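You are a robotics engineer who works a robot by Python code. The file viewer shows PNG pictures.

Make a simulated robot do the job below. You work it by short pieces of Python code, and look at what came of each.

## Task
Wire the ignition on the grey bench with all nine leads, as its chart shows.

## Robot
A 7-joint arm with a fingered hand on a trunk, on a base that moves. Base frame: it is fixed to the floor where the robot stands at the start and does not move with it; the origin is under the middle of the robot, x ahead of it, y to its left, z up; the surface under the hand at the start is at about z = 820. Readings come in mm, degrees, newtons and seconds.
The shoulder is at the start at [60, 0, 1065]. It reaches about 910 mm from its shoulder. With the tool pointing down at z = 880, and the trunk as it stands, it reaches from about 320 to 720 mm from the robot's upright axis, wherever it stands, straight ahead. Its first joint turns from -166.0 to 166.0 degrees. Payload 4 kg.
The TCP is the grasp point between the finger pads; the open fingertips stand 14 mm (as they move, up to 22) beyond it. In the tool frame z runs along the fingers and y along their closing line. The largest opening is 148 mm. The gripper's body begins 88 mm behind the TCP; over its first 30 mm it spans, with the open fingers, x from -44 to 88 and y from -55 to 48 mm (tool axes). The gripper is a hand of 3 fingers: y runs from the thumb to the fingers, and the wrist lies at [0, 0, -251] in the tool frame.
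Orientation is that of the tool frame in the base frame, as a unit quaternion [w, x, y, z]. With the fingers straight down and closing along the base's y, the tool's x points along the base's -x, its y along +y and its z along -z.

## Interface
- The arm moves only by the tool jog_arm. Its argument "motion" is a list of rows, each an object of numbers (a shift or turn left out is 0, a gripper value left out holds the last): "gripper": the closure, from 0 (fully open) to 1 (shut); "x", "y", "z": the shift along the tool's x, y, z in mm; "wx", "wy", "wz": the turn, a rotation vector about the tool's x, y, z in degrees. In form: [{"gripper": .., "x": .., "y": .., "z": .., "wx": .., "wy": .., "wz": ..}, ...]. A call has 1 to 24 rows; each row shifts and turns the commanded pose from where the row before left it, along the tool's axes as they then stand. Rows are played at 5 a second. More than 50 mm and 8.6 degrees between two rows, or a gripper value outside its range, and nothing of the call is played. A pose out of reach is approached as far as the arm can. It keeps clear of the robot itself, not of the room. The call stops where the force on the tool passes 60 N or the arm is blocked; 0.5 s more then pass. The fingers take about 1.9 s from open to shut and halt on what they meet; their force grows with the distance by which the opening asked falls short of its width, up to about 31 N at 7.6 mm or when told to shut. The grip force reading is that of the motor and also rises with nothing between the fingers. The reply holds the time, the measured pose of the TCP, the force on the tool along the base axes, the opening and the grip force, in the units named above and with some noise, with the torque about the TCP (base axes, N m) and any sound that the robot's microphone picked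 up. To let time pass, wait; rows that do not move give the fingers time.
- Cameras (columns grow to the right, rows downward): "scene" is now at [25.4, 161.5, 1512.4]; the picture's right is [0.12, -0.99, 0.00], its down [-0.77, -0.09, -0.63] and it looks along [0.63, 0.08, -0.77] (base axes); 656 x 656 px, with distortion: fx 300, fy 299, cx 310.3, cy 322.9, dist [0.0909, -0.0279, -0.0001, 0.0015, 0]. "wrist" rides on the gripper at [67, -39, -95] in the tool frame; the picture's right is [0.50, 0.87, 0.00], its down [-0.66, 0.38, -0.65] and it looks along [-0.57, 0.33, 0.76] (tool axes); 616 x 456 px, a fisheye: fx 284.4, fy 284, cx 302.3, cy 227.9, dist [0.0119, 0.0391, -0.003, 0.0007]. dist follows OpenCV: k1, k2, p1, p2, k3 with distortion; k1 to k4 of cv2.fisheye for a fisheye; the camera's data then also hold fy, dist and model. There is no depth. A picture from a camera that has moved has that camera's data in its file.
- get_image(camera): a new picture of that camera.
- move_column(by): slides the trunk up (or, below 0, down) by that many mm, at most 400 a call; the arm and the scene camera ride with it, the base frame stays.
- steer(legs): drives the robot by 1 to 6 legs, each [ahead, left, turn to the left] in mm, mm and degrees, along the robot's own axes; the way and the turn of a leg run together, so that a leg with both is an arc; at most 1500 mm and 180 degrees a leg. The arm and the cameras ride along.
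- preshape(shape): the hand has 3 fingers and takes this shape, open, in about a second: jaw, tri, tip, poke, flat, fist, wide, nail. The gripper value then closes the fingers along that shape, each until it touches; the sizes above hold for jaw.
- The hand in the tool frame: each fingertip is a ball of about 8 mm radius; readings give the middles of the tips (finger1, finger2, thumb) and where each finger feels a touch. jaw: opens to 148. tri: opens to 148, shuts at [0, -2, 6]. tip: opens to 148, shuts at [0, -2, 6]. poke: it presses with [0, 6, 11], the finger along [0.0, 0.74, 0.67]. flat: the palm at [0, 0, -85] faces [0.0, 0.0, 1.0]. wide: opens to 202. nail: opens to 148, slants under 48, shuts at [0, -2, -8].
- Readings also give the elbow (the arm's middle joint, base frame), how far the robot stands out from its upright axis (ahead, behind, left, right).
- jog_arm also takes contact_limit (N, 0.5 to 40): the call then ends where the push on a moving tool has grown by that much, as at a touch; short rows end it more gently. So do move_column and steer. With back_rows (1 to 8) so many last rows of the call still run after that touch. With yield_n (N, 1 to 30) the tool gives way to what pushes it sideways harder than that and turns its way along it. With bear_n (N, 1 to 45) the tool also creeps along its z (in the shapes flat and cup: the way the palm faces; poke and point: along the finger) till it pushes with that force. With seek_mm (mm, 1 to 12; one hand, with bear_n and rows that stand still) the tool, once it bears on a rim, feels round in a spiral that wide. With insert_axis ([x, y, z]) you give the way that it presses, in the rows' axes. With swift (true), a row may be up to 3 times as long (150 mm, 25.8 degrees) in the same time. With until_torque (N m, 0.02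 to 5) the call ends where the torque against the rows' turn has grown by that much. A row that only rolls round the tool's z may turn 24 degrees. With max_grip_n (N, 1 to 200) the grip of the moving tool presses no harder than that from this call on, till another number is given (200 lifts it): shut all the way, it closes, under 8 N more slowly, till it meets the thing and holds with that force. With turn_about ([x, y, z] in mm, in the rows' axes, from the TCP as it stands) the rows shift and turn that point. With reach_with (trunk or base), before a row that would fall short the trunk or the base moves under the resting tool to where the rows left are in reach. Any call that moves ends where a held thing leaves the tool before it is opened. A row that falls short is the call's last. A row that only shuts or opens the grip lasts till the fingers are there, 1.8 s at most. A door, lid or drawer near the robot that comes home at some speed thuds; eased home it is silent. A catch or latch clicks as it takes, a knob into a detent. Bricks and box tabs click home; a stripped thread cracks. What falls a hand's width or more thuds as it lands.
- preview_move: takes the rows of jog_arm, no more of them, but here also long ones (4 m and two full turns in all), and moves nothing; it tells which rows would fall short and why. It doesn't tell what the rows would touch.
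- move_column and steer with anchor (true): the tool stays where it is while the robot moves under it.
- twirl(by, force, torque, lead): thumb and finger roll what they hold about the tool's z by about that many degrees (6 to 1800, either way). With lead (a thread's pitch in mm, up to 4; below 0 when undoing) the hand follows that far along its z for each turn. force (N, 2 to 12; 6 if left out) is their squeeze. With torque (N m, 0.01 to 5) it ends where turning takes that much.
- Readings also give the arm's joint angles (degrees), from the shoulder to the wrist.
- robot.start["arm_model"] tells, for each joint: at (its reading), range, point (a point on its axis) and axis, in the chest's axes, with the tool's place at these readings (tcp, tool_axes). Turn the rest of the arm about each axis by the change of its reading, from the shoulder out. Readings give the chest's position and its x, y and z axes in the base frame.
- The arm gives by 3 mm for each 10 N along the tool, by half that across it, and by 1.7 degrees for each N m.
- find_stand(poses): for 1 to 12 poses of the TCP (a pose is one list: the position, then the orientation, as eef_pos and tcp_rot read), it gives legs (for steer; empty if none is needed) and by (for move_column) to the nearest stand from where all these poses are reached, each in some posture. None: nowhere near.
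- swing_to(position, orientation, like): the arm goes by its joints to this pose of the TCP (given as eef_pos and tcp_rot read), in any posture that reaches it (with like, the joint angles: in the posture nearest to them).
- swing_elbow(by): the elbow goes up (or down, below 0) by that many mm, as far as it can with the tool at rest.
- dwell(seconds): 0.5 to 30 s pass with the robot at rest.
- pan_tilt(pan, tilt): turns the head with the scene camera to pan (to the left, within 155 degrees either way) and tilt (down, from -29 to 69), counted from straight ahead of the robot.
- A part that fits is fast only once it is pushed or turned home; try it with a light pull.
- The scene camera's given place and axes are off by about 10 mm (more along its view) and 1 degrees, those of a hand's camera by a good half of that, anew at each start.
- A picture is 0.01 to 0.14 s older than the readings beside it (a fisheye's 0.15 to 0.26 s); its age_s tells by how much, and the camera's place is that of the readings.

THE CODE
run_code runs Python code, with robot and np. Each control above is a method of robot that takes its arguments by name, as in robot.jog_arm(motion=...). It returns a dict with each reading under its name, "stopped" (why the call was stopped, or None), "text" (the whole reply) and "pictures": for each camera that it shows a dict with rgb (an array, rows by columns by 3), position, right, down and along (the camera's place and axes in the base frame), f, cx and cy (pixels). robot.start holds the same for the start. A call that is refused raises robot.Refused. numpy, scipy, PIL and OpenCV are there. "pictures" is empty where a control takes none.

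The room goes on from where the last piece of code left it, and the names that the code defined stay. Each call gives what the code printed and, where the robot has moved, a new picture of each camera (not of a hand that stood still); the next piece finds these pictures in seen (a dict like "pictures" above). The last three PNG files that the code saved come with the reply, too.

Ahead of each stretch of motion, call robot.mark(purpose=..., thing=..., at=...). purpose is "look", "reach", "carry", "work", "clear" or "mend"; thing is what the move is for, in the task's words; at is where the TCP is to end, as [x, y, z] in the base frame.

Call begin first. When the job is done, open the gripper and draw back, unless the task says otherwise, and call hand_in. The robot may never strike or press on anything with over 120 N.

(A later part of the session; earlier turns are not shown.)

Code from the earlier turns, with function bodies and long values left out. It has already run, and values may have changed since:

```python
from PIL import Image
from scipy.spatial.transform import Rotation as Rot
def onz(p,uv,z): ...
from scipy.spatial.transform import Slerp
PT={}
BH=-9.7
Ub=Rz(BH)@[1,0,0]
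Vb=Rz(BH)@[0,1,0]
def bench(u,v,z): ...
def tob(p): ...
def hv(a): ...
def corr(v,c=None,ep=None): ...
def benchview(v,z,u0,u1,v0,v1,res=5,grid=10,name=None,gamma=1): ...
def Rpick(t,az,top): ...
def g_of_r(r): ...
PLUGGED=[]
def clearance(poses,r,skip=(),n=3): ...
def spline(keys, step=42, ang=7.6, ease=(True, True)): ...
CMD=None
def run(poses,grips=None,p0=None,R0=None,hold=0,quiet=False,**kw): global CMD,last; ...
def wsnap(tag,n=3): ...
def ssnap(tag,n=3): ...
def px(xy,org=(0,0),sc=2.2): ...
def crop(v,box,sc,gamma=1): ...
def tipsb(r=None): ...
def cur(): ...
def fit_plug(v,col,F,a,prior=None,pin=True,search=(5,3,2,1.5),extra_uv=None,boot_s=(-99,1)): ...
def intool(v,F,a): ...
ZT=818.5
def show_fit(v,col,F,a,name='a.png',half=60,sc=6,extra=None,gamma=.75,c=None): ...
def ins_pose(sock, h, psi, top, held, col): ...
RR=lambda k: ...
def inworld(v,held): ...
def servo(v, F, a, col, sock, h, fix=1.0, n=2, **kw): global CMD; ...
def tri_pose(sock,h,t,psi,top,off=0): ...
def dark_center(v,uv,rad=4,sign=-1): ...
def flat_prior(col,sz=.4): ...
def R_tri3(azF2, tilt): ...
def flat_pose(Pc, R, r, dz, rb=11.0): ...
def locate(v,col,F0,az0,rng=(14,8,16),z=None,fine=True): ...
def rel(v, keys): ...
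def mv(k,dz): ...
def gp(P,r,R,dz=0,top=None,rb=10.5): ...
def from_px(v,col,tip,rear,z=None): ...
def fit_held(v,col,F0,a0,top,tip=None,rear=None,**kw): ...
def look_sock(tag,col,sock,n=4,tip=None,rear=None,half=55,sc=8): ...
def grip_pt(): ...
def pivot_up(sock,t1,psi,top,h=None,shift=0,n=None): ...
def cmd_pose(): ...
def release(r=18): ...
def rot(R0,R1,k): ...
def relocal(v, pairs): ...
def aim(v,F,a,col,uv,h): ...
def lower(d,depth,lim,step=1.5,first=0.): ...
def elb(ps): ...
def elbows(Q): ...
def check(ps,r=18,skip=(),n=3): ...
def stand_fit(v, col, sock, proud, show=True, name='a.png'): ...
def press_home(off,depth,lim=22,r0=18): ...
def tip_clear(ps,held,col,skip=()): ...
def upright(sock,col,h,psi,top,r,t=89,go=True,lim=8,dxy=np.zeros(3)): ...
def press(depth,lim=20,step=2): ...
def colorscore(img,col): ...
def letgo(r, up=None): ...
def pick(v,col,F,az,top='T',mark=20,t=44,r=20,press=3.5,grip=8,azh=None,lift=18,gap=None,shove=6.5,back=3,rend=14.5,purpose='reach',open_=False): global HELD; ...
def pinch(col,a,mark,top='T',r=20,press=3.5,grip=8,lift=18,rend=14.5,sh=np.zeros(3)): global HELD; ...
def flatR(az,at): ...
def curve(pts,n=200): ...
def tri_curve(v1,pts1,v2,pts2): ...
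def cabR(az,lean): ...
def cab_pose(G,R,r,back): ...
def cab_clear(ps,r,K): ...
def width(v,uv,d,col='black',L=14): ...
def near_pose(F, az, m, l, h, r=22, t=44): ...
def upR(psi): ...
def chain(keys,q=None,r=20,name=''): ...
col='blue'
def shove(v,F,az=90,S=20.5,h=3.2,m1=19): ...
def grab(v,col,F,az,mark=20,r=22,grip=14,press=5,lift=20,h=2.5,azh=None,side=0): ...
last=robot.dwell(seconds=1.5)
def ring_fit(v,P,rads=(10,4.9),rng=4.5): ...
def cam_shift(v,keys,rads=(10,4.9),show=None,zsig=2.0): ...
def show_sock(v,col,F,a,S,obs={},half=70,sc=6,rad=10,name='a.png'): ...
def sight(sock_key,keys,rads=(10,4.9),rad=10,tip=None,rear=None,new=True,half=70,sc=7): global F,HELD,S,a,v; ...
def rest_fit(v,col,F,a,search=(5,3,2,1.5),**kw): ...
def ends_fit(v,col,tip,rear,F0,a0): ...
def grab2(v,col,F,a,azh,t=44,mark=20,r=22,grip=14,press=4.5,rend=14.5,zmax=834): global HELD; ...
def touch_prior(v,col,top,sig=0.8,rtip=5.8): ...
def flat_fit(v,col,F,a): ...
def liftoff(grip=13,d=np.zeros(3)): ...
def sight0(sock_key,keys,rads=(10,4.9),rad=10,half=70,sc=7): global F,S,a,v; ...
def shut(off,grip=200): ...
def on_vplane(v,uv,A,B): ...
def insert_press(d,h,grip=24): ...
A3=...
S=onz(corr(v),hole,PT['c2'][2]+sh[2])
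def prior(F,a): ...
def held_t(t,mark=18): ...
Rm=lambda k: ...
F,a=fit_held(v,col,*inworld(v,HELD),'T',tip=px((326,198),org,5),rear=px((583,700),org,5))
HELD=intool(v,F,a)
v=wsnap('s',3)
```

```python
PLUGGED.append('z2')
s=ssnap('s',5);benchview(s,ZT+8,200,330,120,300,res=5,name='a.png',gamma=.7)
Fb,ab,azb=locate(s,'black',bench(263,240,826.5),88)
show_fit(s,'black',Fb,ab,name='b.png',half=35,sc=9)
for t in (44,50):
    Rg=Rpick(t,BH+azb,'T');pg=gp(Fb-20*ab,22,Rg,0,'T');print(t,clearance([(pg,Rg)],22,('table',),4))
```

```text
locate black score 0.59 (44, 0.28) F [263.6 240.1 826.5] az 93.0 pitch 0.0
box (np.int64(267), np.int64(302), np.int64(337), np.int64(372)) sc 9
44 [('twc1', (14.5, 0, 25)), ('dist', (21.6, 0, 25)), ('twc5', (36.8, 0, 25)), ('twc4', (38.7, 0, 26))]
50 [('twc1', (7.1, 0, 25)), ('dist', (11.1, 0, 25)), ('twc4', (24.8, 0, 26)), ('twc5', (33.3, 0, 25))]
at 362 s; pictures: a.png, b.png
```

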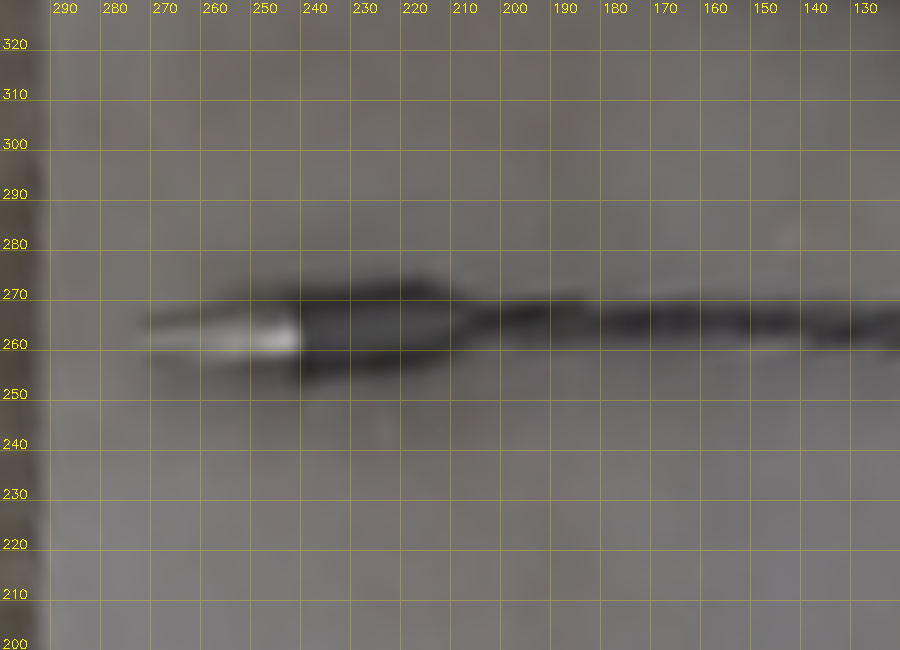

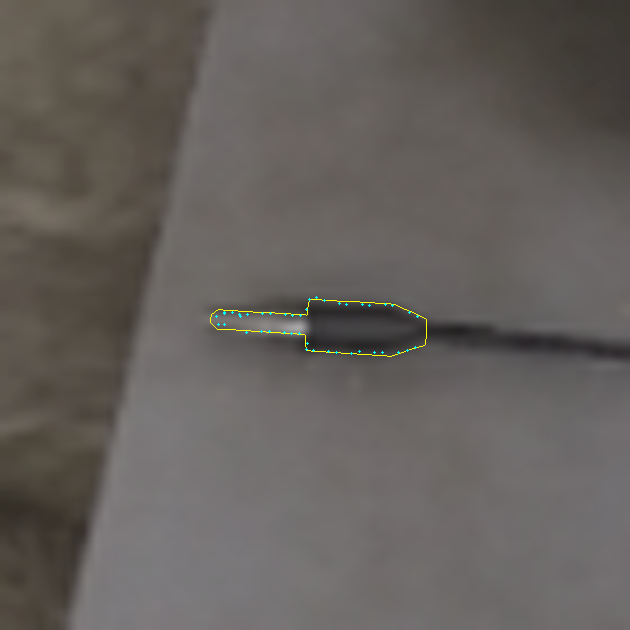

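```python
robot.mark(purpose='clear',thing='blue lead 2, cylinder end',at=list(bench(445,150,995)))
p0,R0=letgo(23)
e=hv(BH+163);col='black';F,a,az=Fb,ab,92.
Rg=Rpick(44,BH+az,'T');pg=gp(F-20*a,22,Rg,18,'T')
sl=Slerp([0,1],Rot.from_matrix([R0,Rg]));Rm=lambda k:sl([k]).as_matrix()[0]
keys=[(p0,R0),(p0+[0,0,22]+2*e,R0),(p0+[0,0,42]+20*e,R0),(bench(455,150,995),Rm(.08)),(bench(380,205,995),Rm(.4)),(bench(290,232,930),Rm(.85)),(pg,Rg)]
ps=spline(keys,step=40,ang=7.4);check(ps,23);print(cab_clear(ps,23,A3));print([tob(p).round(0) for p,R in ps[:7]])
run(ps[:6],[g_of_r(22)]*6,p0,R0,quiet=True);print(last['force'],last['stopped'])
w=wsnap('s',2);Image.fromarray(crop(w,(0,0,616,456),2,.7)).save('b.png')
```

```text
n 16 q end [  3.  42.  10. 105.  55.  47.  48.   0.] qmin [-22.  35.  -9.  58. -10.  47.  35.] qmax [  3.  51.  10. 105.  55.  65.  64.   0.] pole min 300.0 end 382.0 elbow [ 460.  203. 1287.]
[('plz2', (4.1, 0, 8)), ('well2', (17.6, 0, 0)), ('table', (20.2, 15, 8))]
[12.0, 9.0, 28.0, 28.0, 31.0, 40.0, 53.0, 67.0, 71.0, 72.0, 73.0, 68.0, 64.0, 66.0, 72.0, 78.0]
[array([504., 108., 953.]), array([480., 118., 980.]), array([458., 147., 995.]), array([437., 166., 995.]), array([419., 181., 995.]), array([402., 193., 995.]), array([386., 202., 995.])]
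[-0.3, -0.3, -0.4] None
at 365 s; pictures: scene, wrist, b.png
```

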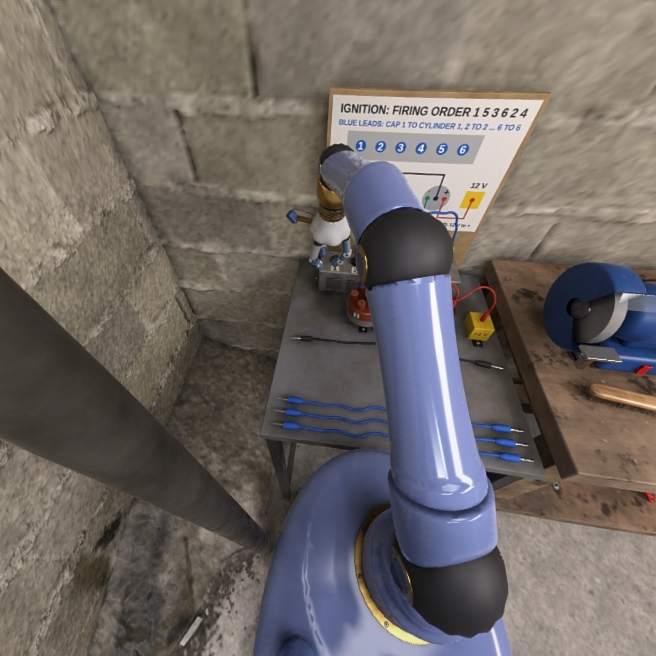

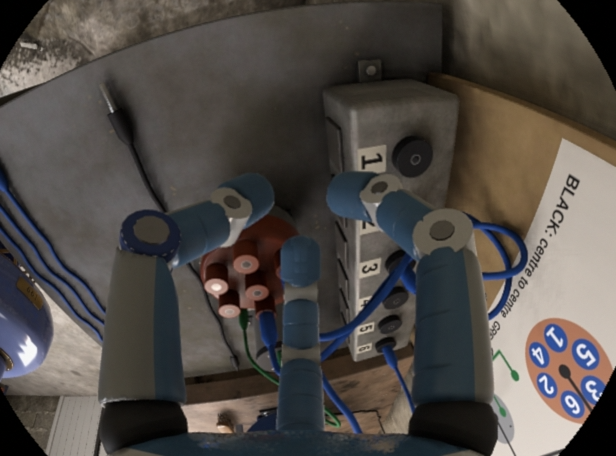

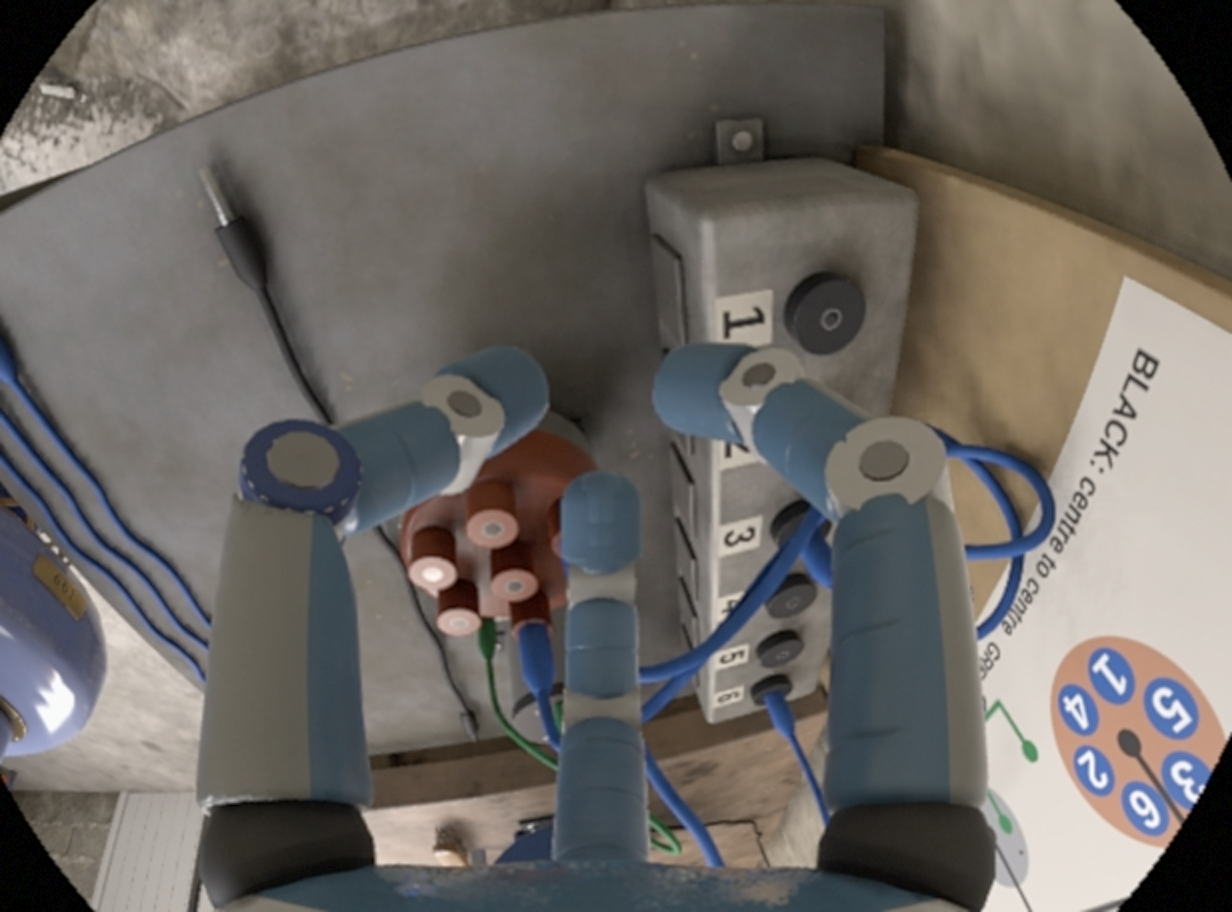

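```python
VB=w
robot.mark(purpose='reach',thing='black lead, left plug',at=list(pg))
run(ps[6:],hold=2)
v=wsnap('h',4);F,a,az=locate(v,col,F,az,rng=(6,5,8));show_fit(v,col,F,a,half=70,sc=6,gamma=.6)
s=ssnap('s',4);Image.fromarray(crop(s,(300,180,480,360),5,.8)).save('b.png')
```

```text
t 367.8 stop None p [694.3 386.9 860. ] F [0.0, 0.2, 0.0] M [0.03, -0.01, 0.06] w 27.2 ff 0.0 tips [[18.6, 11.2, 6.3], [-19.1, 10.9, 5.4], [-0.1, -21.4, 6.4]] q [3, 43, 10, 104, 56, 48, 48] {'mean force': [0.33, -0.21, -0.37]}
   err [0.3 0.1 1. ] [ 0.43  0.19 -0.06]
locate black score 0.74 (43, 0.53) F [260.1 242.7 826.5] az 99.2 pitch -1.1
box (np.int64(248), np.int64(129), np.int64(388), np.int64(269)) sc 6
at 368 s; pictures: scene, wrist, a.png, b.png
```

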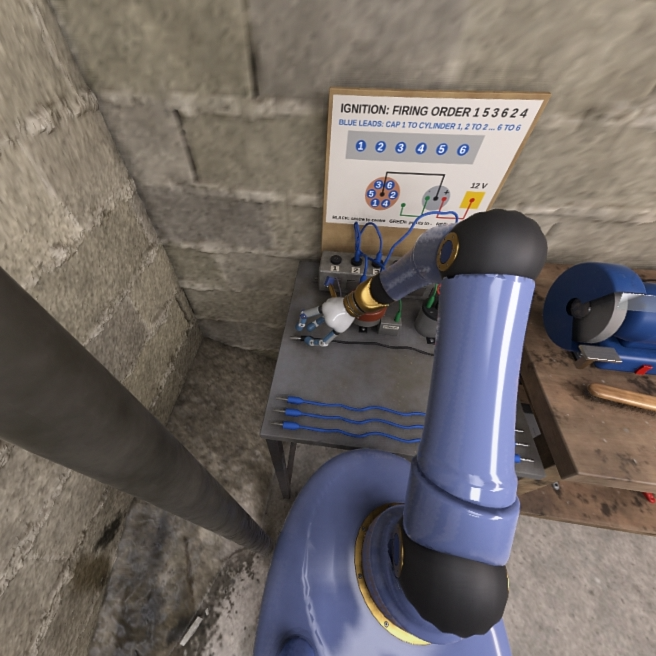

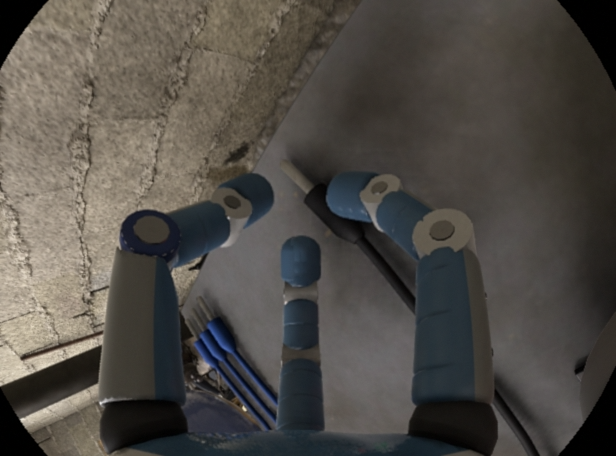

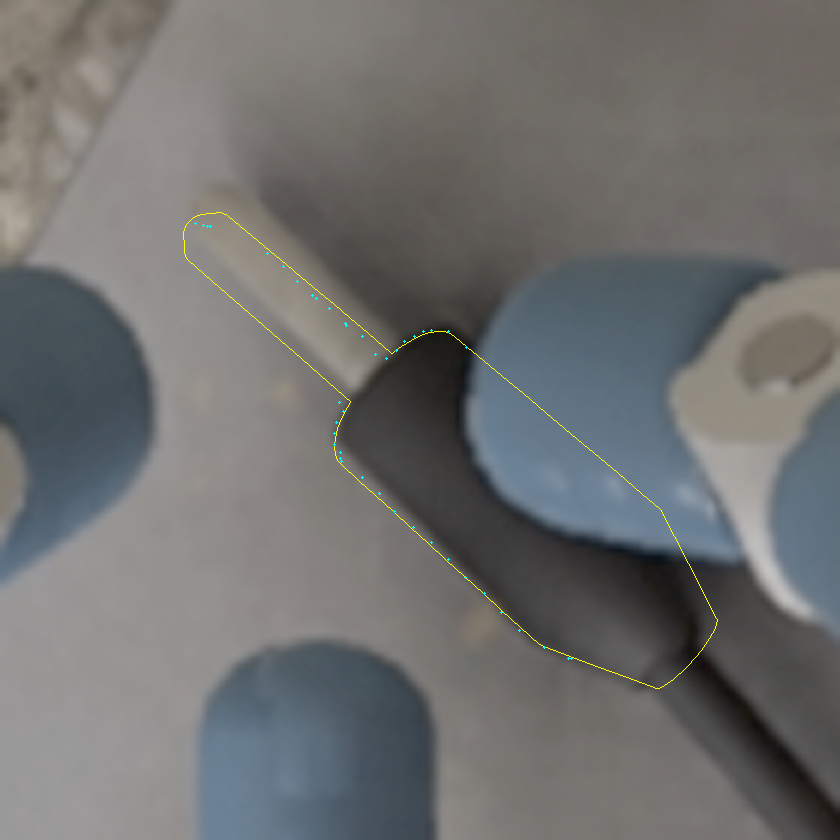

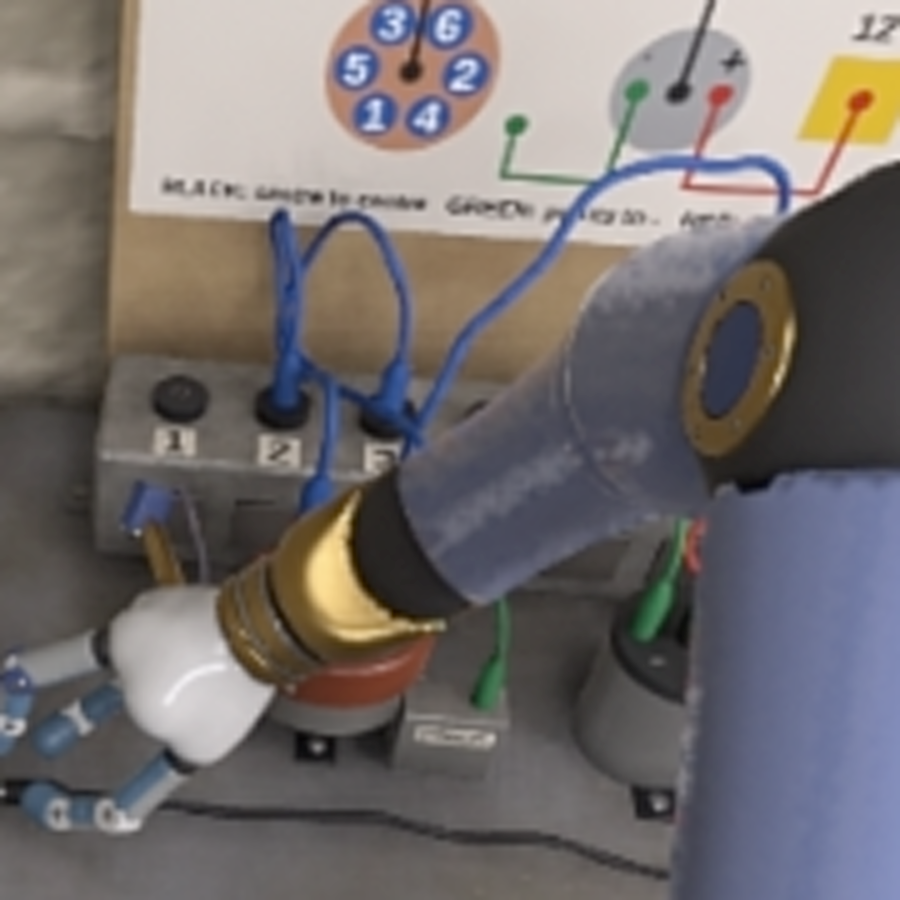

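```python
org=(248,129)
def flat_ends(v,col,tip,rear):
    q=corr(v);T=onz(q,tip,ZT+8);B=onz(q,rear,ZT+8);a=(T-B)/np.linalg.norm(T-B);F=(T+B)/2+3.15*a;print('len',np.linalg.norm(T-B).round(1))
    F,a,info=fit_plug(v,col,F,a,lambda F,a:np.array([a[2]/0.004,(F[2]-ZT-8)/.2]),search=(2,1.5),extra_uv=[(30,np.array(tip)),(-36.3,np.array(rear))]);az=(np.degrees(np.arctan2(a[1],a[0]))-BH+180)%360-180;print(info,tob(F).round(1),round(az,1));return F,a,az
F,a,az=flat_ends(v,col,px((212,196),org,6),px((672,668),org,6));show_fit(v,col,F,a,half=70,sc=6,gamma=.6)
for azh in (az,az-3):
    Rg=Rpick(44,BH+azh,'T');pg=gp(F-21*a,22,Rg,-3,'T');print(clearance([(pg,Rg)],22,('table',),4))
```

```text
len 65.4
(88, 0.29) [261.3 243.  826.4] 94.4
box (np.int64(249), np.int64(128), np.int64(389), np.int64(268)) sc 6
[('twc1', (14.7, 0, 25)), ('dist', (20.6, 0, 25)), ('twc5', (36.4, 0, 25)), ('twc4', (37.9, 0, 26))]
[('twc1', (18.4, 0, 25)), ('dist', (23.8, 0, 25)), ('twc5', (40.9, 0, 25)), ('twc4', (41.6, 0, 26))]
at 368 s; pictures: a.png
```

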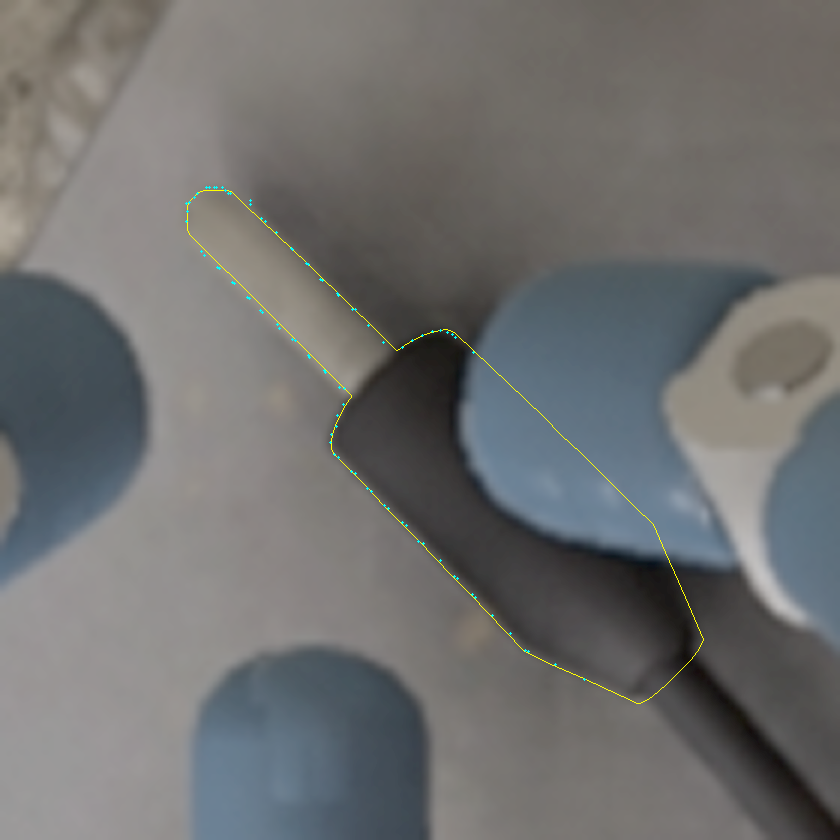

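```python
robot.mark(purpose='reach',thing='black lead, left plug',at=list(F-20*a))
w=grab2(v,col,F,a,az,mark=22.5,grip=13,press=6,zmax=831.8)
```

```text
touch True [-0.2, 0.0, 1.4] [[16.0, 14.2, 15.1], [-15.3, 14.1, 14.8], None] [array([281.4, 221.3, 827.7]), array([243.9, 216.6, 829. ]), array([261. , 242.4, 850.6])]
shut [-0.7, -1.1, 3.0] 13.2 [[8.1, 4.5, 3.4], [-6.4, 5.1, 3.6], [0.7, -10.0, 9.4]] [array([275.4, 223.8, 828.9]), array([248.9, 221.6, 828.3]), array([261.6, 234.2, 840.4])]
box (np.int64(210), np.int64(120), np.int64(370), np.int64(280)) sc 5
at 372 s; pictures: scene, wrist, a.png
```

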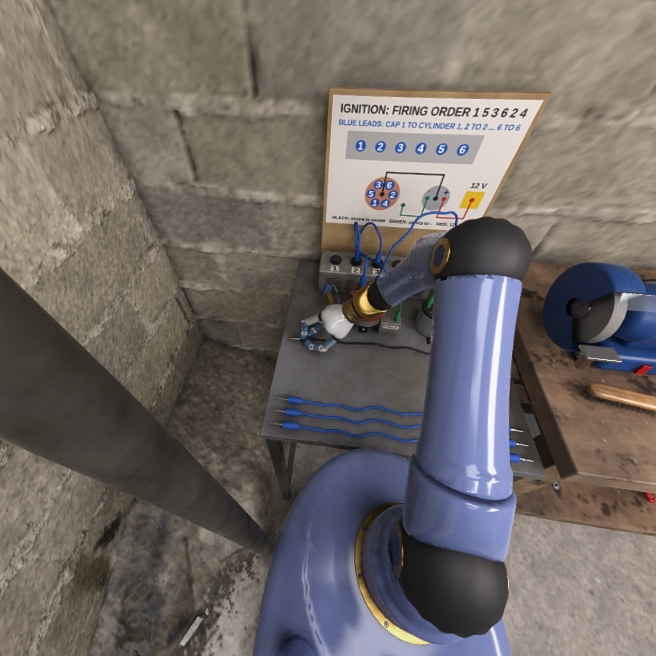

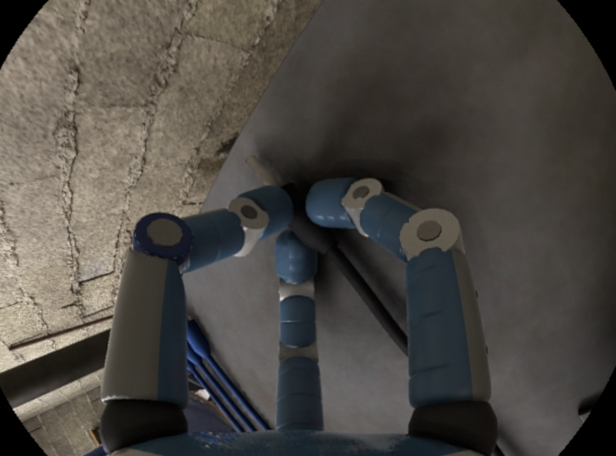

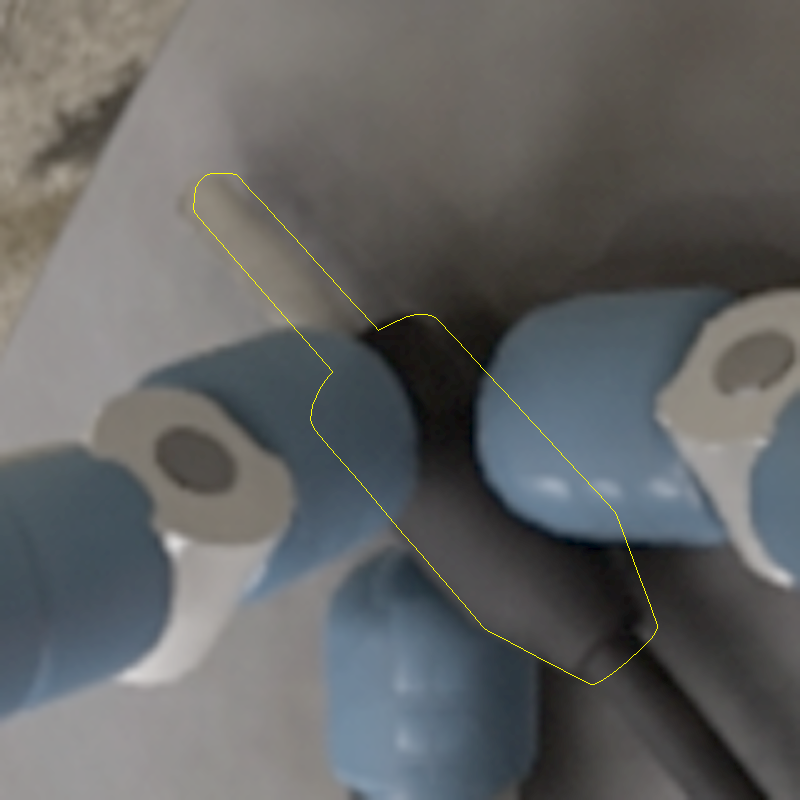

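```python
org=(210,120)
Fh,ah=fit_held(w,col,*inworld(w,HELD),'T',tip=px((198,190),org,5),rear=px((608,650),org,5));show_fit(w,col,Fh,ah,half=80,sc=5,gamma=.6,c=np.array([290,200]));HELD=intool(w,Fh,ah);print(tob(Fh))
for psi in (85,92,100,110,120,135,150):
    p1,R1=ins_pose(PT['c0'],10,psi,'T',HELD,col);p2,R2=ins_pose(PT['c0'],-12,psi,'T',HELD,col)
    pp=[(p1,R1),(p2,R2)];print(psi,clearance(pp,14,(),3),clearance(pp,20,(),3)[:2])
for t in (72,87):
  for psi in (80,90,100,110,120,140,160,180,200,210):
    p3,R3=tri_pose(PT['c0'],38,t,psi,'T');print('   upright',t,psi,clearance([(p3,R3)],20,(),3)[:2],clearance([(p3-[0,0,19],R3)],13,(),3)[:2],clearance([(p3-[0,0,19],R3)],19,(),3)[:2])
```

```text
(48, 0.35) F_tool [ -1.1 -10.3  19.3] t 45.4 skew 1.3 marks [22.1, 21.6, 10.6] dist [13.5, 13.2, 12.6]
box (np.int64(210), np.int64(120), np.int64(370), np.int64(280)) sc 5
[259.88 244.39 827.56]
85 [('plc6', (9.8, 1, 8)), ('plc3', (11.1, 1, 9)), ('twc0', (17.0, 1, 0))] [('plc6', (5.3, 1, 8)), ('plc3', (11.8, 1, 9))]
92 [('plc3', (10.0, 1, 9)), ('plc6', (10.4, 1, 8)), ('twc0', (17.0, 1, 0))] [('plc6', (6.1, 1, 8)), ('plc3', (10.3, 1, 9))]
100 [('plc3', (9.2, 1, 9)), ('plc6', (11.4, 1, 8)), ('twc0', (17.0, 1, 0))] [('plc6', (7.6, 1, 8)), ('plc3', (8.9, 1, 9))]
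110 [('plc3', (8.7, 1, 9)), ('plc6', (13.0, 1, 8)), ('twc0', (17.0, 1, 0))] [('plc3', (7.8, 1, 9)), ('plc6', (9.9, 1, 8))]
120 [('plc3', (8.9, 1, 9)), ('plc6', (15.0, 1, 8)), ('plc2', (15.2, 1, 16))] [('plc3', (6.1, 1, 8)), ('plc2', (12.7, 1, 16))]
135 [('plc3', (9.4, 1, 8)), ('plc2', (12.8, 1, 16)), ('twc0', (17.0, 1, 0))] [('plc3', (4.9, 1, 8)), ('plc2', (9.0, 1, 16))]
150 [('plc3', (10.3, 1, 8)), ('plc2', (11.1, 1, 16)), ('twc0', (17.0, 1, 0))] [('plc3', (5.9, 1, 8)), ('plc2', (6.5, 1, 16))]
   upright 72 80 [('plc6', (3.8, 0, 8)), ('plc3', (12.2, 0, 1))] [('plc6', (2.8, 0, 10)), ('twc0', (7.2, 0, 0))] [('plc6', (-1.2, 0, 9)), ('twc0', (7.4, 0, 0))]
   upright 72 90 [('plc6', (3.4, 0, 8)), ('plc3', (16.6, 0, 1))] [('plc6', (4.1, 0, 10)), ('twc0', (7.2, 0, 0))] [('plc6', (-0.7, 0, 9)), ('twc0', (7.4, 0, 0))]
   upright 72 100 [('plc6', (4.1, 0, 8)), ('plc3', (13.7, 0, 8))] [('plc6', (5.9, 0, 9)), ('plc3', (7.1, 0, 10))] [('plc6', (1.2, 0, 9)), ('plc3', (7.3, 0, 10))]
   upright 72 110 [('plc6', (5.8, 0, 8)), ('plc3', (10.5, 0, 8))] [('plc3', (4.7, 0, 10)), ('twc0', (7.2, 0, 0))] [('plc6', (4.1, 0, 9)), ('plc3', (4.2, 0, 10))]
   upright 72 120 [('plc3', (7.6, 0, 8)), ('plc6', (8.3, 0, 8))] [('plc3', (3.1, 0, 10)), ('twc0', (7.2, 0, 0))] [('plc3', (2.0, 0, 9)), ('twc0', (7.4, 0, 0))]
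   upright 72 140 [('plc3', (3.9, 0, 8)), ('plc2', (4.3, 0, 16))] [('plc3', (2.9, 0, 10)), ('plc2', (5.9, 0, 17))] [('plc3', (-1.2, 0, 9)), ('plc2', (1.2, 0, 17))]
   upright 72 160 [('plc2', (3.9, 0, 16)), ('plc3', (4.2, 0, 8))] [('plc2', (3.1, 0, 18)), ('plc3', (5.9, 0, 9))] [('plc2', (-1.2, 0, 17)), ('plc3', (1.3, 0, 9))]
   upright 72 180 [('plc2', (7.6, 0, 16)), ('plc6', (8.2, 0, 16))] [('plc2', (3.3, 0, 18)), ('twc0', (7.2, 0, 0))] [('plc2', (1.9, 0, 17)), ('twc0', (7.4, 0, 0))]
   upright 72 200 [('plc6', (4.1, 0, 16)), ('plc2', (13.6, 0, 16))] [('plc6', (5.8, 0, 17)), ('twc0', (7.2, 0, 0))] [('plc6', (1.2, 0, 17)), ('twc0', (7.4, 0, 0))]
   upright 72 210 [('plc6', (3.4, 0, 16)), ('plc2', (16.7, 0, 1))] [('plc6', (4.1, 0, 18)), ('twc0', (7.2, 0, 0))] [('plc6', (-0.7, 0, 17)), ('twc0', (7.4, 0, 0))]
   upright 87 80 [('plc6', (2.9, 0, 8)), ('plc2', (13.5, 0, 8))] [('plc6', (-0.4, 0, 10)), ('twc0', (10.6, 0, 0))] [('plc6', (-1.9, 0, 9)), ('plc3', (11.8, 0, 1))]
   upright 87 90 [('plc6', (2.3, 0, 8)), ('plc3', (17.0, 0, 8))] [('plc6', (-0.6, 0, 10)), ('twc0', (10.6, 0, 0))] [('plc6', (-2.6, 0, 9)), ('twc0', (12.1, 0, 0))]
   upright 87 100 [('plc6', (3.0, 0, 8)), ('plc3', (13.6, 0, 8))] [('plc6', (0.3, 0, 10)), ('twc0', (10.6, 0, 0))] [('plc6', (-1.5, 0, 9)), ('plc3', (11.2, 0, 9))]
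   upright 87 110 [('plc6', (4.7, 0, 8)), ('plc3', (10.2, 0, 8))] [('plc6', (2.5, 0, 10)), ('plc3', (7.3, 0, 10))] [('plc6', (0.9, 0, 10)), ('plc3', (7.0, 0, 10))]
   upright 87 120 [('plc6', (7.2, 0, 8)), ('plc3', (7.2, 0, 8))] [('plc3', (3.8, 0, 10)), ('plc6', (5.6, 0, 10))] [('plc3', (2.8, 0, 10)), ('plc6', (4.4, 0, 9))]
   upright 87 140 [('plc3', (3.0, 0, 8)), ('plc2', (3.0, 0, 16))] [('plc3', (-0.3, 0, 10)), ('plc2', (0.6, 0, 18))] [('plc3', (-1.9, 0, 9)), ('plc2', (-1.5, 0, 17))]
   upright 87 160 [('plc3', (3.0, 0, 8)), ('plc2', (3.0, 0, 16))] [('plc2', (-0.1, 0, 18)), ('plc3', (0.4, 0, 10))] [('plc2', (-2.0, 0, 17)), ('plc3', (-1.4, 0, 9))]
   upright 87 180 [('plc2', (7.1, 0, 16)), ('plc6', (7.2, 0, 16))] [('plc2', (4.0, 0, 18)), ('plc6', (5.5, 0, 18))] [('plc2', (2.9, 0, 18)), ('plc6', (4.3, 0, 17))]
   upright 87 200 [('plc6', (2.9, 0, 16)), ('plc2', (13.5, 0, 16))] [('plc6', (0.3, 0, 18)), ('twc0', (10.6, 0, 0))] [('plc6', (-1.5, 0, 17)), ('plc2', (11.1, 0, 17))]
   upright 87 210 [('plc6', (2.3, 0, 16)), ('plc2', (17.0, 0, 16))] [('plc6', (-0.6, 0, 18)), ('twc0', (10.6, 0, 0))] [('plc6', (-2.6, 0, 17)), ('twc0', (12.1, 0, 0))]
at 372 s; pictures: a.png
```

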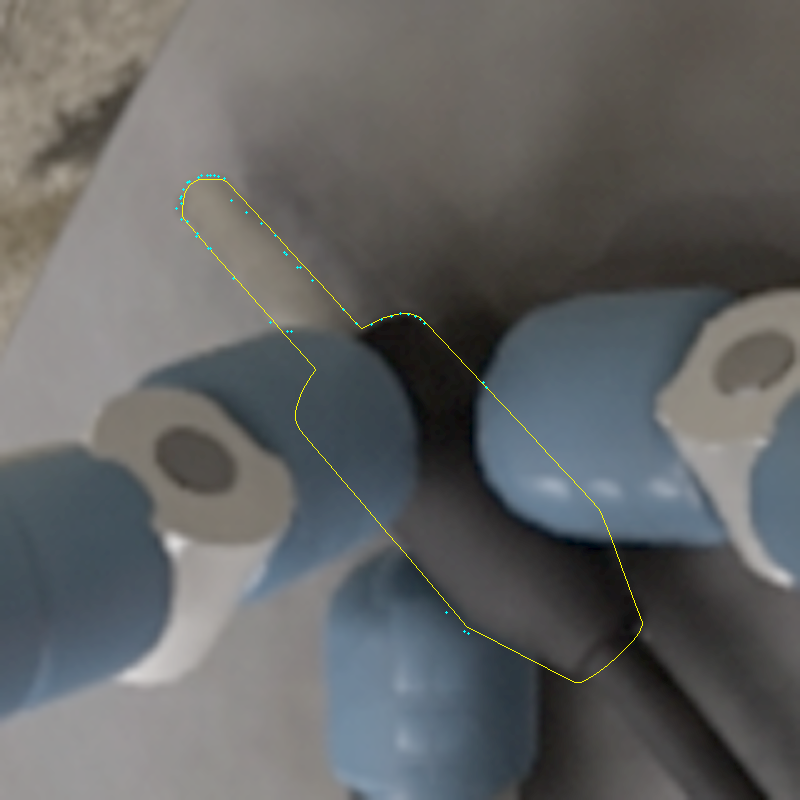

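```python
robot.mark(purpose='carry',thing='black lead to the centre of the cap',at=list(PT['c0']+[0,0,60]))
w=liftoff(13,0*Ub+0*Vb)
Fh,ah=fit_held(w,col,*inworld(w,HELD),'T',search=(2,1.5));show_fit(w,col,Fh,ah,name='b.png',half=80,sc=5,gamma=.6,c=np.array([290,201]))
psi=94
p0,R0=CMD;p1,R1=ins_pose(PT['c0'],9,psi,'T',HELD,col)
sl=Slerp([0,1],Rot.from_matrix([R0,R1]));Rm=lambda k:sl([k]).as_matrix()[0]
keys=[(p0,R0),(bench(272,205,925),Rm(.25)),(bench(305,135,992),Rm(.7)),(p1+[0,0,8]-18*Ub+8*Vb,Rm(.96)),(p1,R1)]
ps=spline(keys,step=40,ang=7.6);check(ps,14);print(tip_clear(ps,HELD,col))
```

```text
t 372.9 stop None p [693.  386.7 862.6] F [0.3, -0.6, -0.6] M [0.0, -0.02, 0.0] w 20.2 ff 13.1 tips [[12.8, 4.4, 3.2], [-13.8, 5.0, 3.6], [-0.3, -10.3, 2.1]] q [2, 43, 10, 103, 53, 49, 49] {'touch': [[7.1, 5.5, 2.9], [-6.8, 4.2, 3.5], [0.2, -4.5, 5.5]]}
   err [ 1.1  1.  -1.9] [-0.1  -0.    0.02]
box (np.int64(210), np.int64(121), np.int64(370), np.int64(281)) sc 5
(40, 0.48) F_tool [-0.5 -9.9 19.3] t 42.9 skew 0.2 marks [21.5, 21.5, 11.4] dist [13.4, 13.4, 12.8]
box (np.int64(210), np.int64(121), np.int64(370), np.int64(281)) sc 5
n 13 q end [-39.  51. -28.  66. -23.  79. 112.   0.] qmin [-40.  29. -28.  66. -23.  49.  54.] qmax [ -0.  51.   8. 103.  50.  79. 112.   0.] pole min 233.0 end 245.0 elbow [ 465.  376. 1251.]
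[('plc3', (19.4, 12, 0)), ('plc6', (22.6, 12, 8)), ('plc2', (29.3, 12, 16))]
[(9.0, 'twc0', 12), (17.6, 'twc1', 10), (28.2, 'twc4', 11)]
at 373 s; pictures: scene, wrist, a.png, b.png
```

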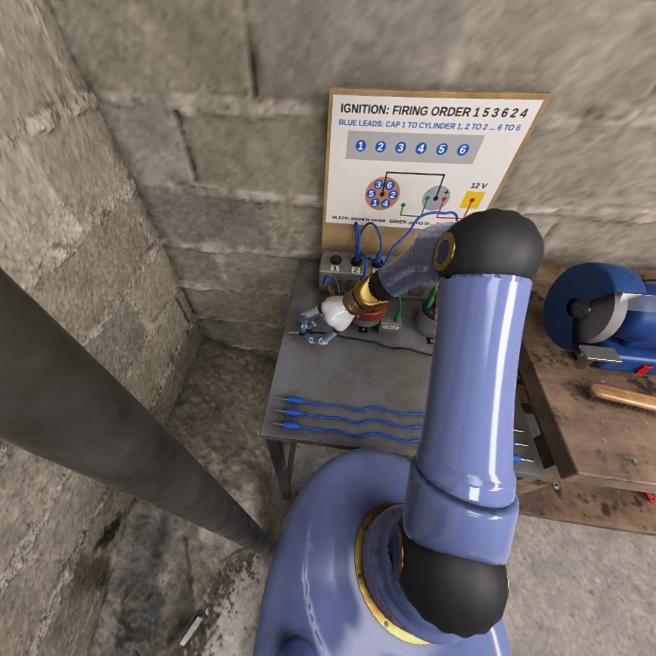

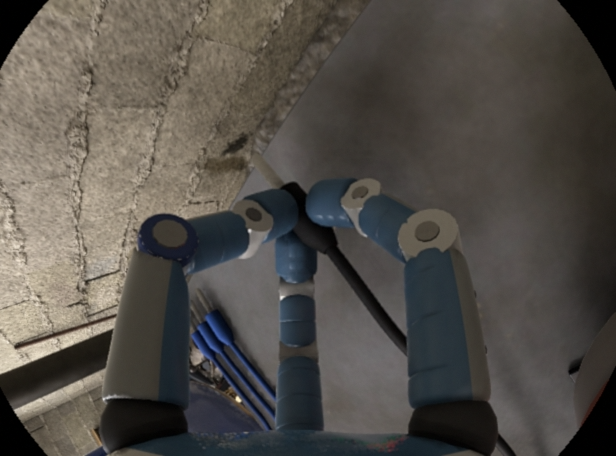

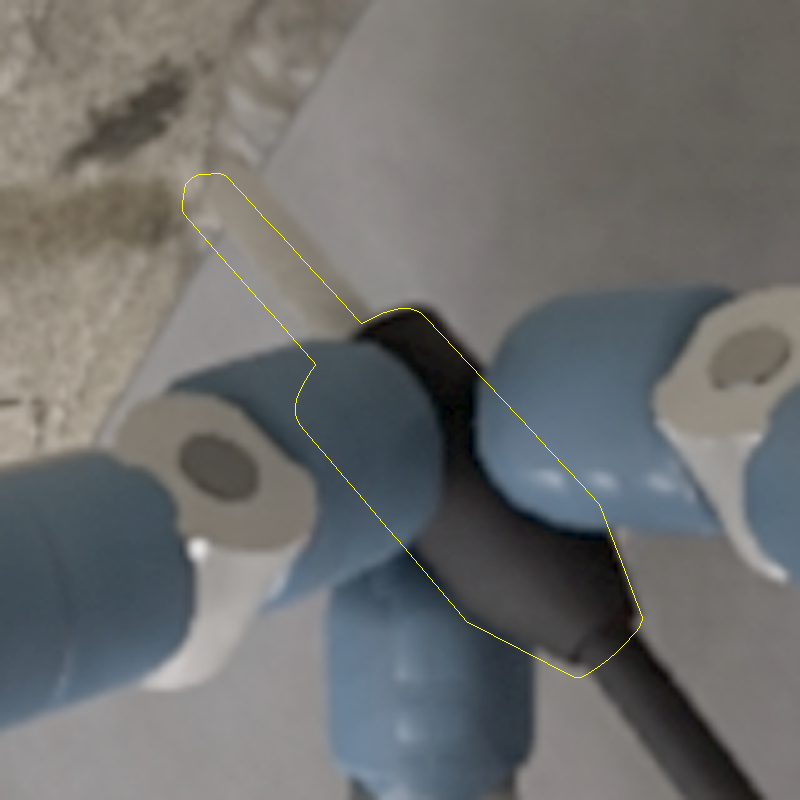

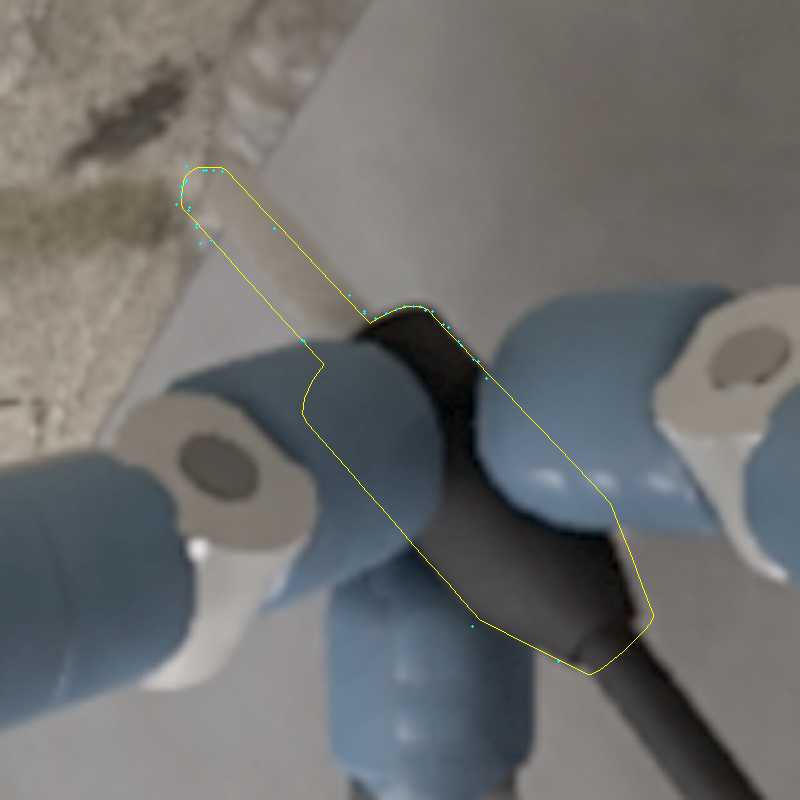

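```python
Fh,ah=fit_held(w,col,*inworld(w,HELD),'T',tip=px((214,178),(210,121),5),rear=px((604,648),(210,121),5));HELD=intool(w,Fh,ah)
p0,R0=CMD;p1,R1=ins_pose(PT['c0'],9,psi,'T',HELD,col)
sl=Slerp([0,1],Rot.from_matrix([R0,R1]));Rm=lambda k:sl([k]).as_matrix()[0]
keys=[(p0,R0),(bench(264,252,925),Rm(.08)),(bench(292,178,988),Rm(.5)),(p1+[0,0,8]-18*Ub+12*Vb,Rm(.95)),(p1,R1)]
ps=spline(keys,step=40,ang=7.8);check(ps,14);print(tip_clear(ps,HELD,col))
run(ps,hold=2)
sight0('c0',['c0','c4','c1']);Image.fromarray(crop(v,(220,130,380,290),6,.5)).save('b.png')
```

```text
(68, 0.4) F_tool [-0.5 -9.5 20.2] t 47.3 skew -0.1 marks [21.9, 22.1, 12.8] dist [13.5, 13.2, 12.9]
n 13 q end [-37.  50. -25.  65. -23.  80. 111.   0.] qmin [-38.  29. -25.  65. -23.  49.  53.] qmax [  0.  50.   9. 103.  52.  80. 111.   0.] pole min 243.0 end 253.0 elbow [ 468.  367. 1253.]
[('plc3', (19.9, 12, 0)), ('plc6', (22.6, 12, 8)), ('plc2', (29.9, 12, 16))]
[(9.0, 'twc0', 12), (18.5, 'twc1', 11), (26.3, 'twc5', 11)]
t 376.4 stop None p [763.2 228.3 980.1] F [-0.8, 0.3, 0.1] M [0.03, -0.02, -0.02] w 19.6 ff 13.3 tips [[12.8, 4.4, 3.2], [-11.4, 6.2, 2.8], [-0.6, -10.0, 2.3]] q [-37, 50, -26, 66, -22, 80, 110] {'mean force': [0.64, -0.19, -0.29], 'touch': [[7.6, 6.6, 2.5], [-7.5, 6.9, 3.1], [0.3, -5.5, 7.2]]}
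   err [-0.4  2.1 -4.7] [ 0.01 -0.05  0.29]
c0 [1.8 3. ] 17.8 | c4 [3.  3.6] 16.6 | c1 [1.  1.5] 12.3 | 
shift [-0.5  0.3 -2.6] res [ 0.2  0.3  0.3  0.4 -0.6 -1.5]
tip-S [-0.1  1.5  6.9] [ 0.  0. -1.]
box (np.int64(196), np.int64(100), np.int64(336), np.int64(240)) 7
at 376 s; pictures: scene, wrist, a.png, b.png
```

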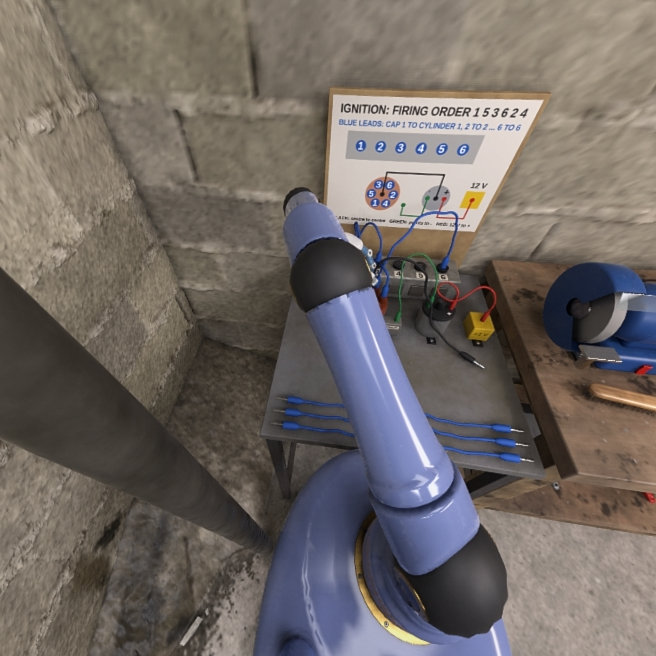

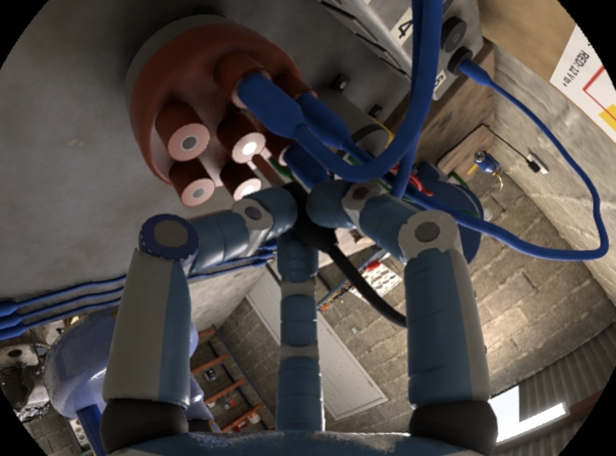

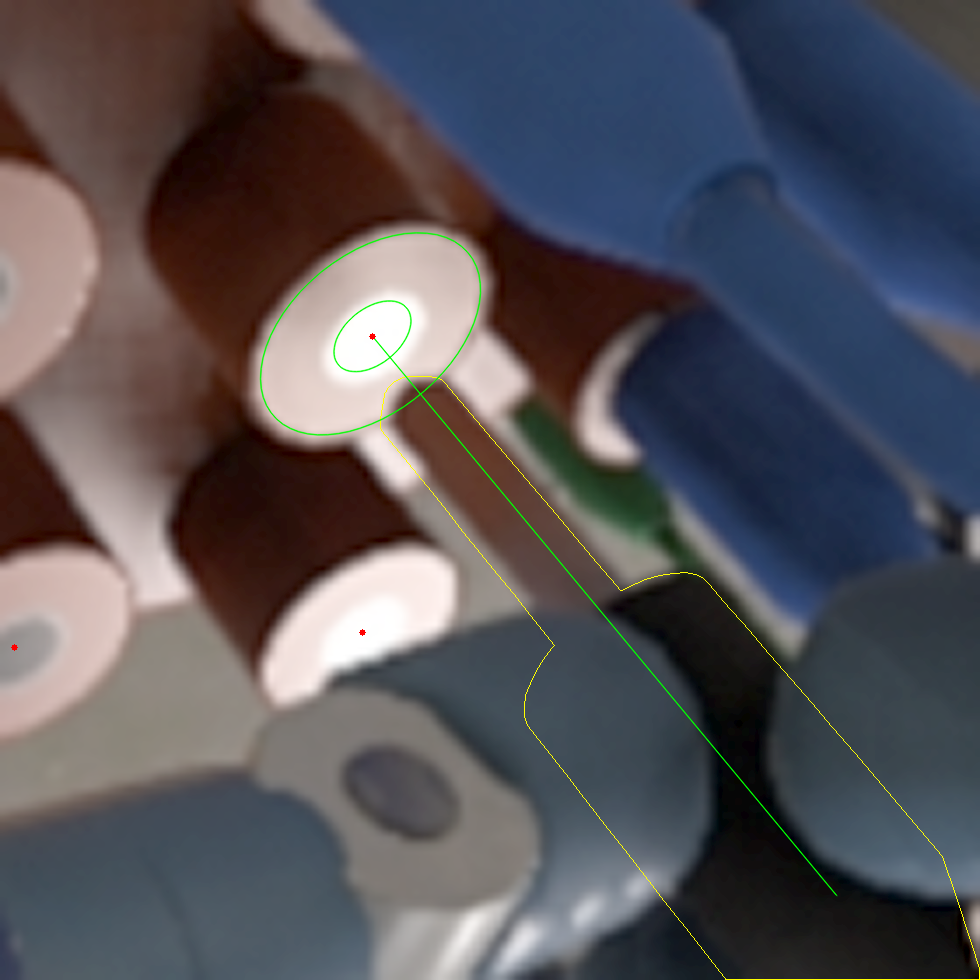

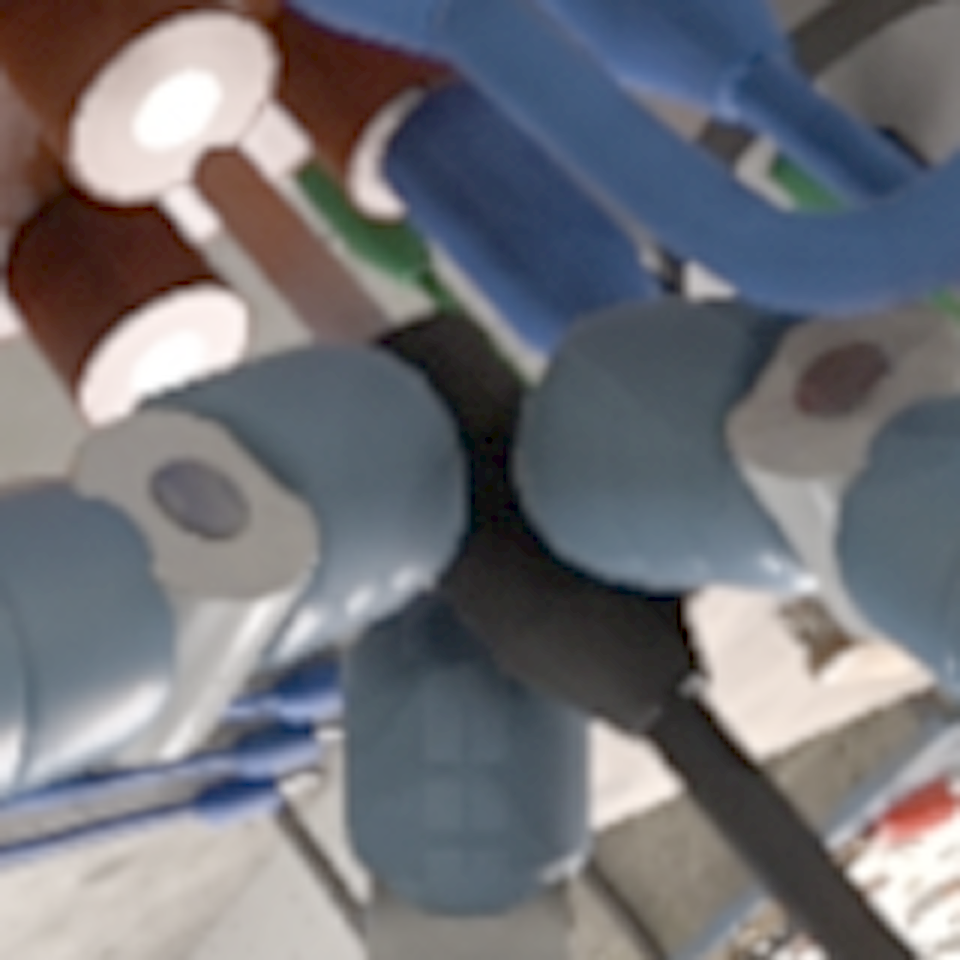

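```python
org=(220,130)
sight('c0',['c0','c1','c5'],tip=px((214,164),org,6),rear=px((672,710),org,6),new=False)
show_fit(v,col,F,a,name='b.png',half=80,sc=6,gamma=.5,c=np.array([300,210]));print(v['age_s'],cur()[0],CMD[0])
```

```text
c0 [1.8 3. ] 17.8 | c1 [1.  1.5] 12.3 | c5 [0.4 1.3] 13.2 | 
shift [-1.   0.3 -2.1] res [ 0.5  1.5 -0.2 -0.2 -0.1 -0.2]
(59, 0.43) F_tool [-0.2 -8.8 21. ] t 48.9 skew 1.9 marks [22.6, 23.2, 13.3] dist [12.4, 12.0, 13.2]
tip-S [-1.4 -0.8  6.2] [-0.04 -0.02 -1.  ]
box (np.int64(197), np.int64(100), np.int64(337), np.int64(240)) 7
box (np.int64(220), np.int64(130), np.int64(380), np.int64(290)) sc 6
0.246 [762.58 228.1  981.06] [763.61 226.24 984.83]
at 376 s; pictures: a.png, b.png
```

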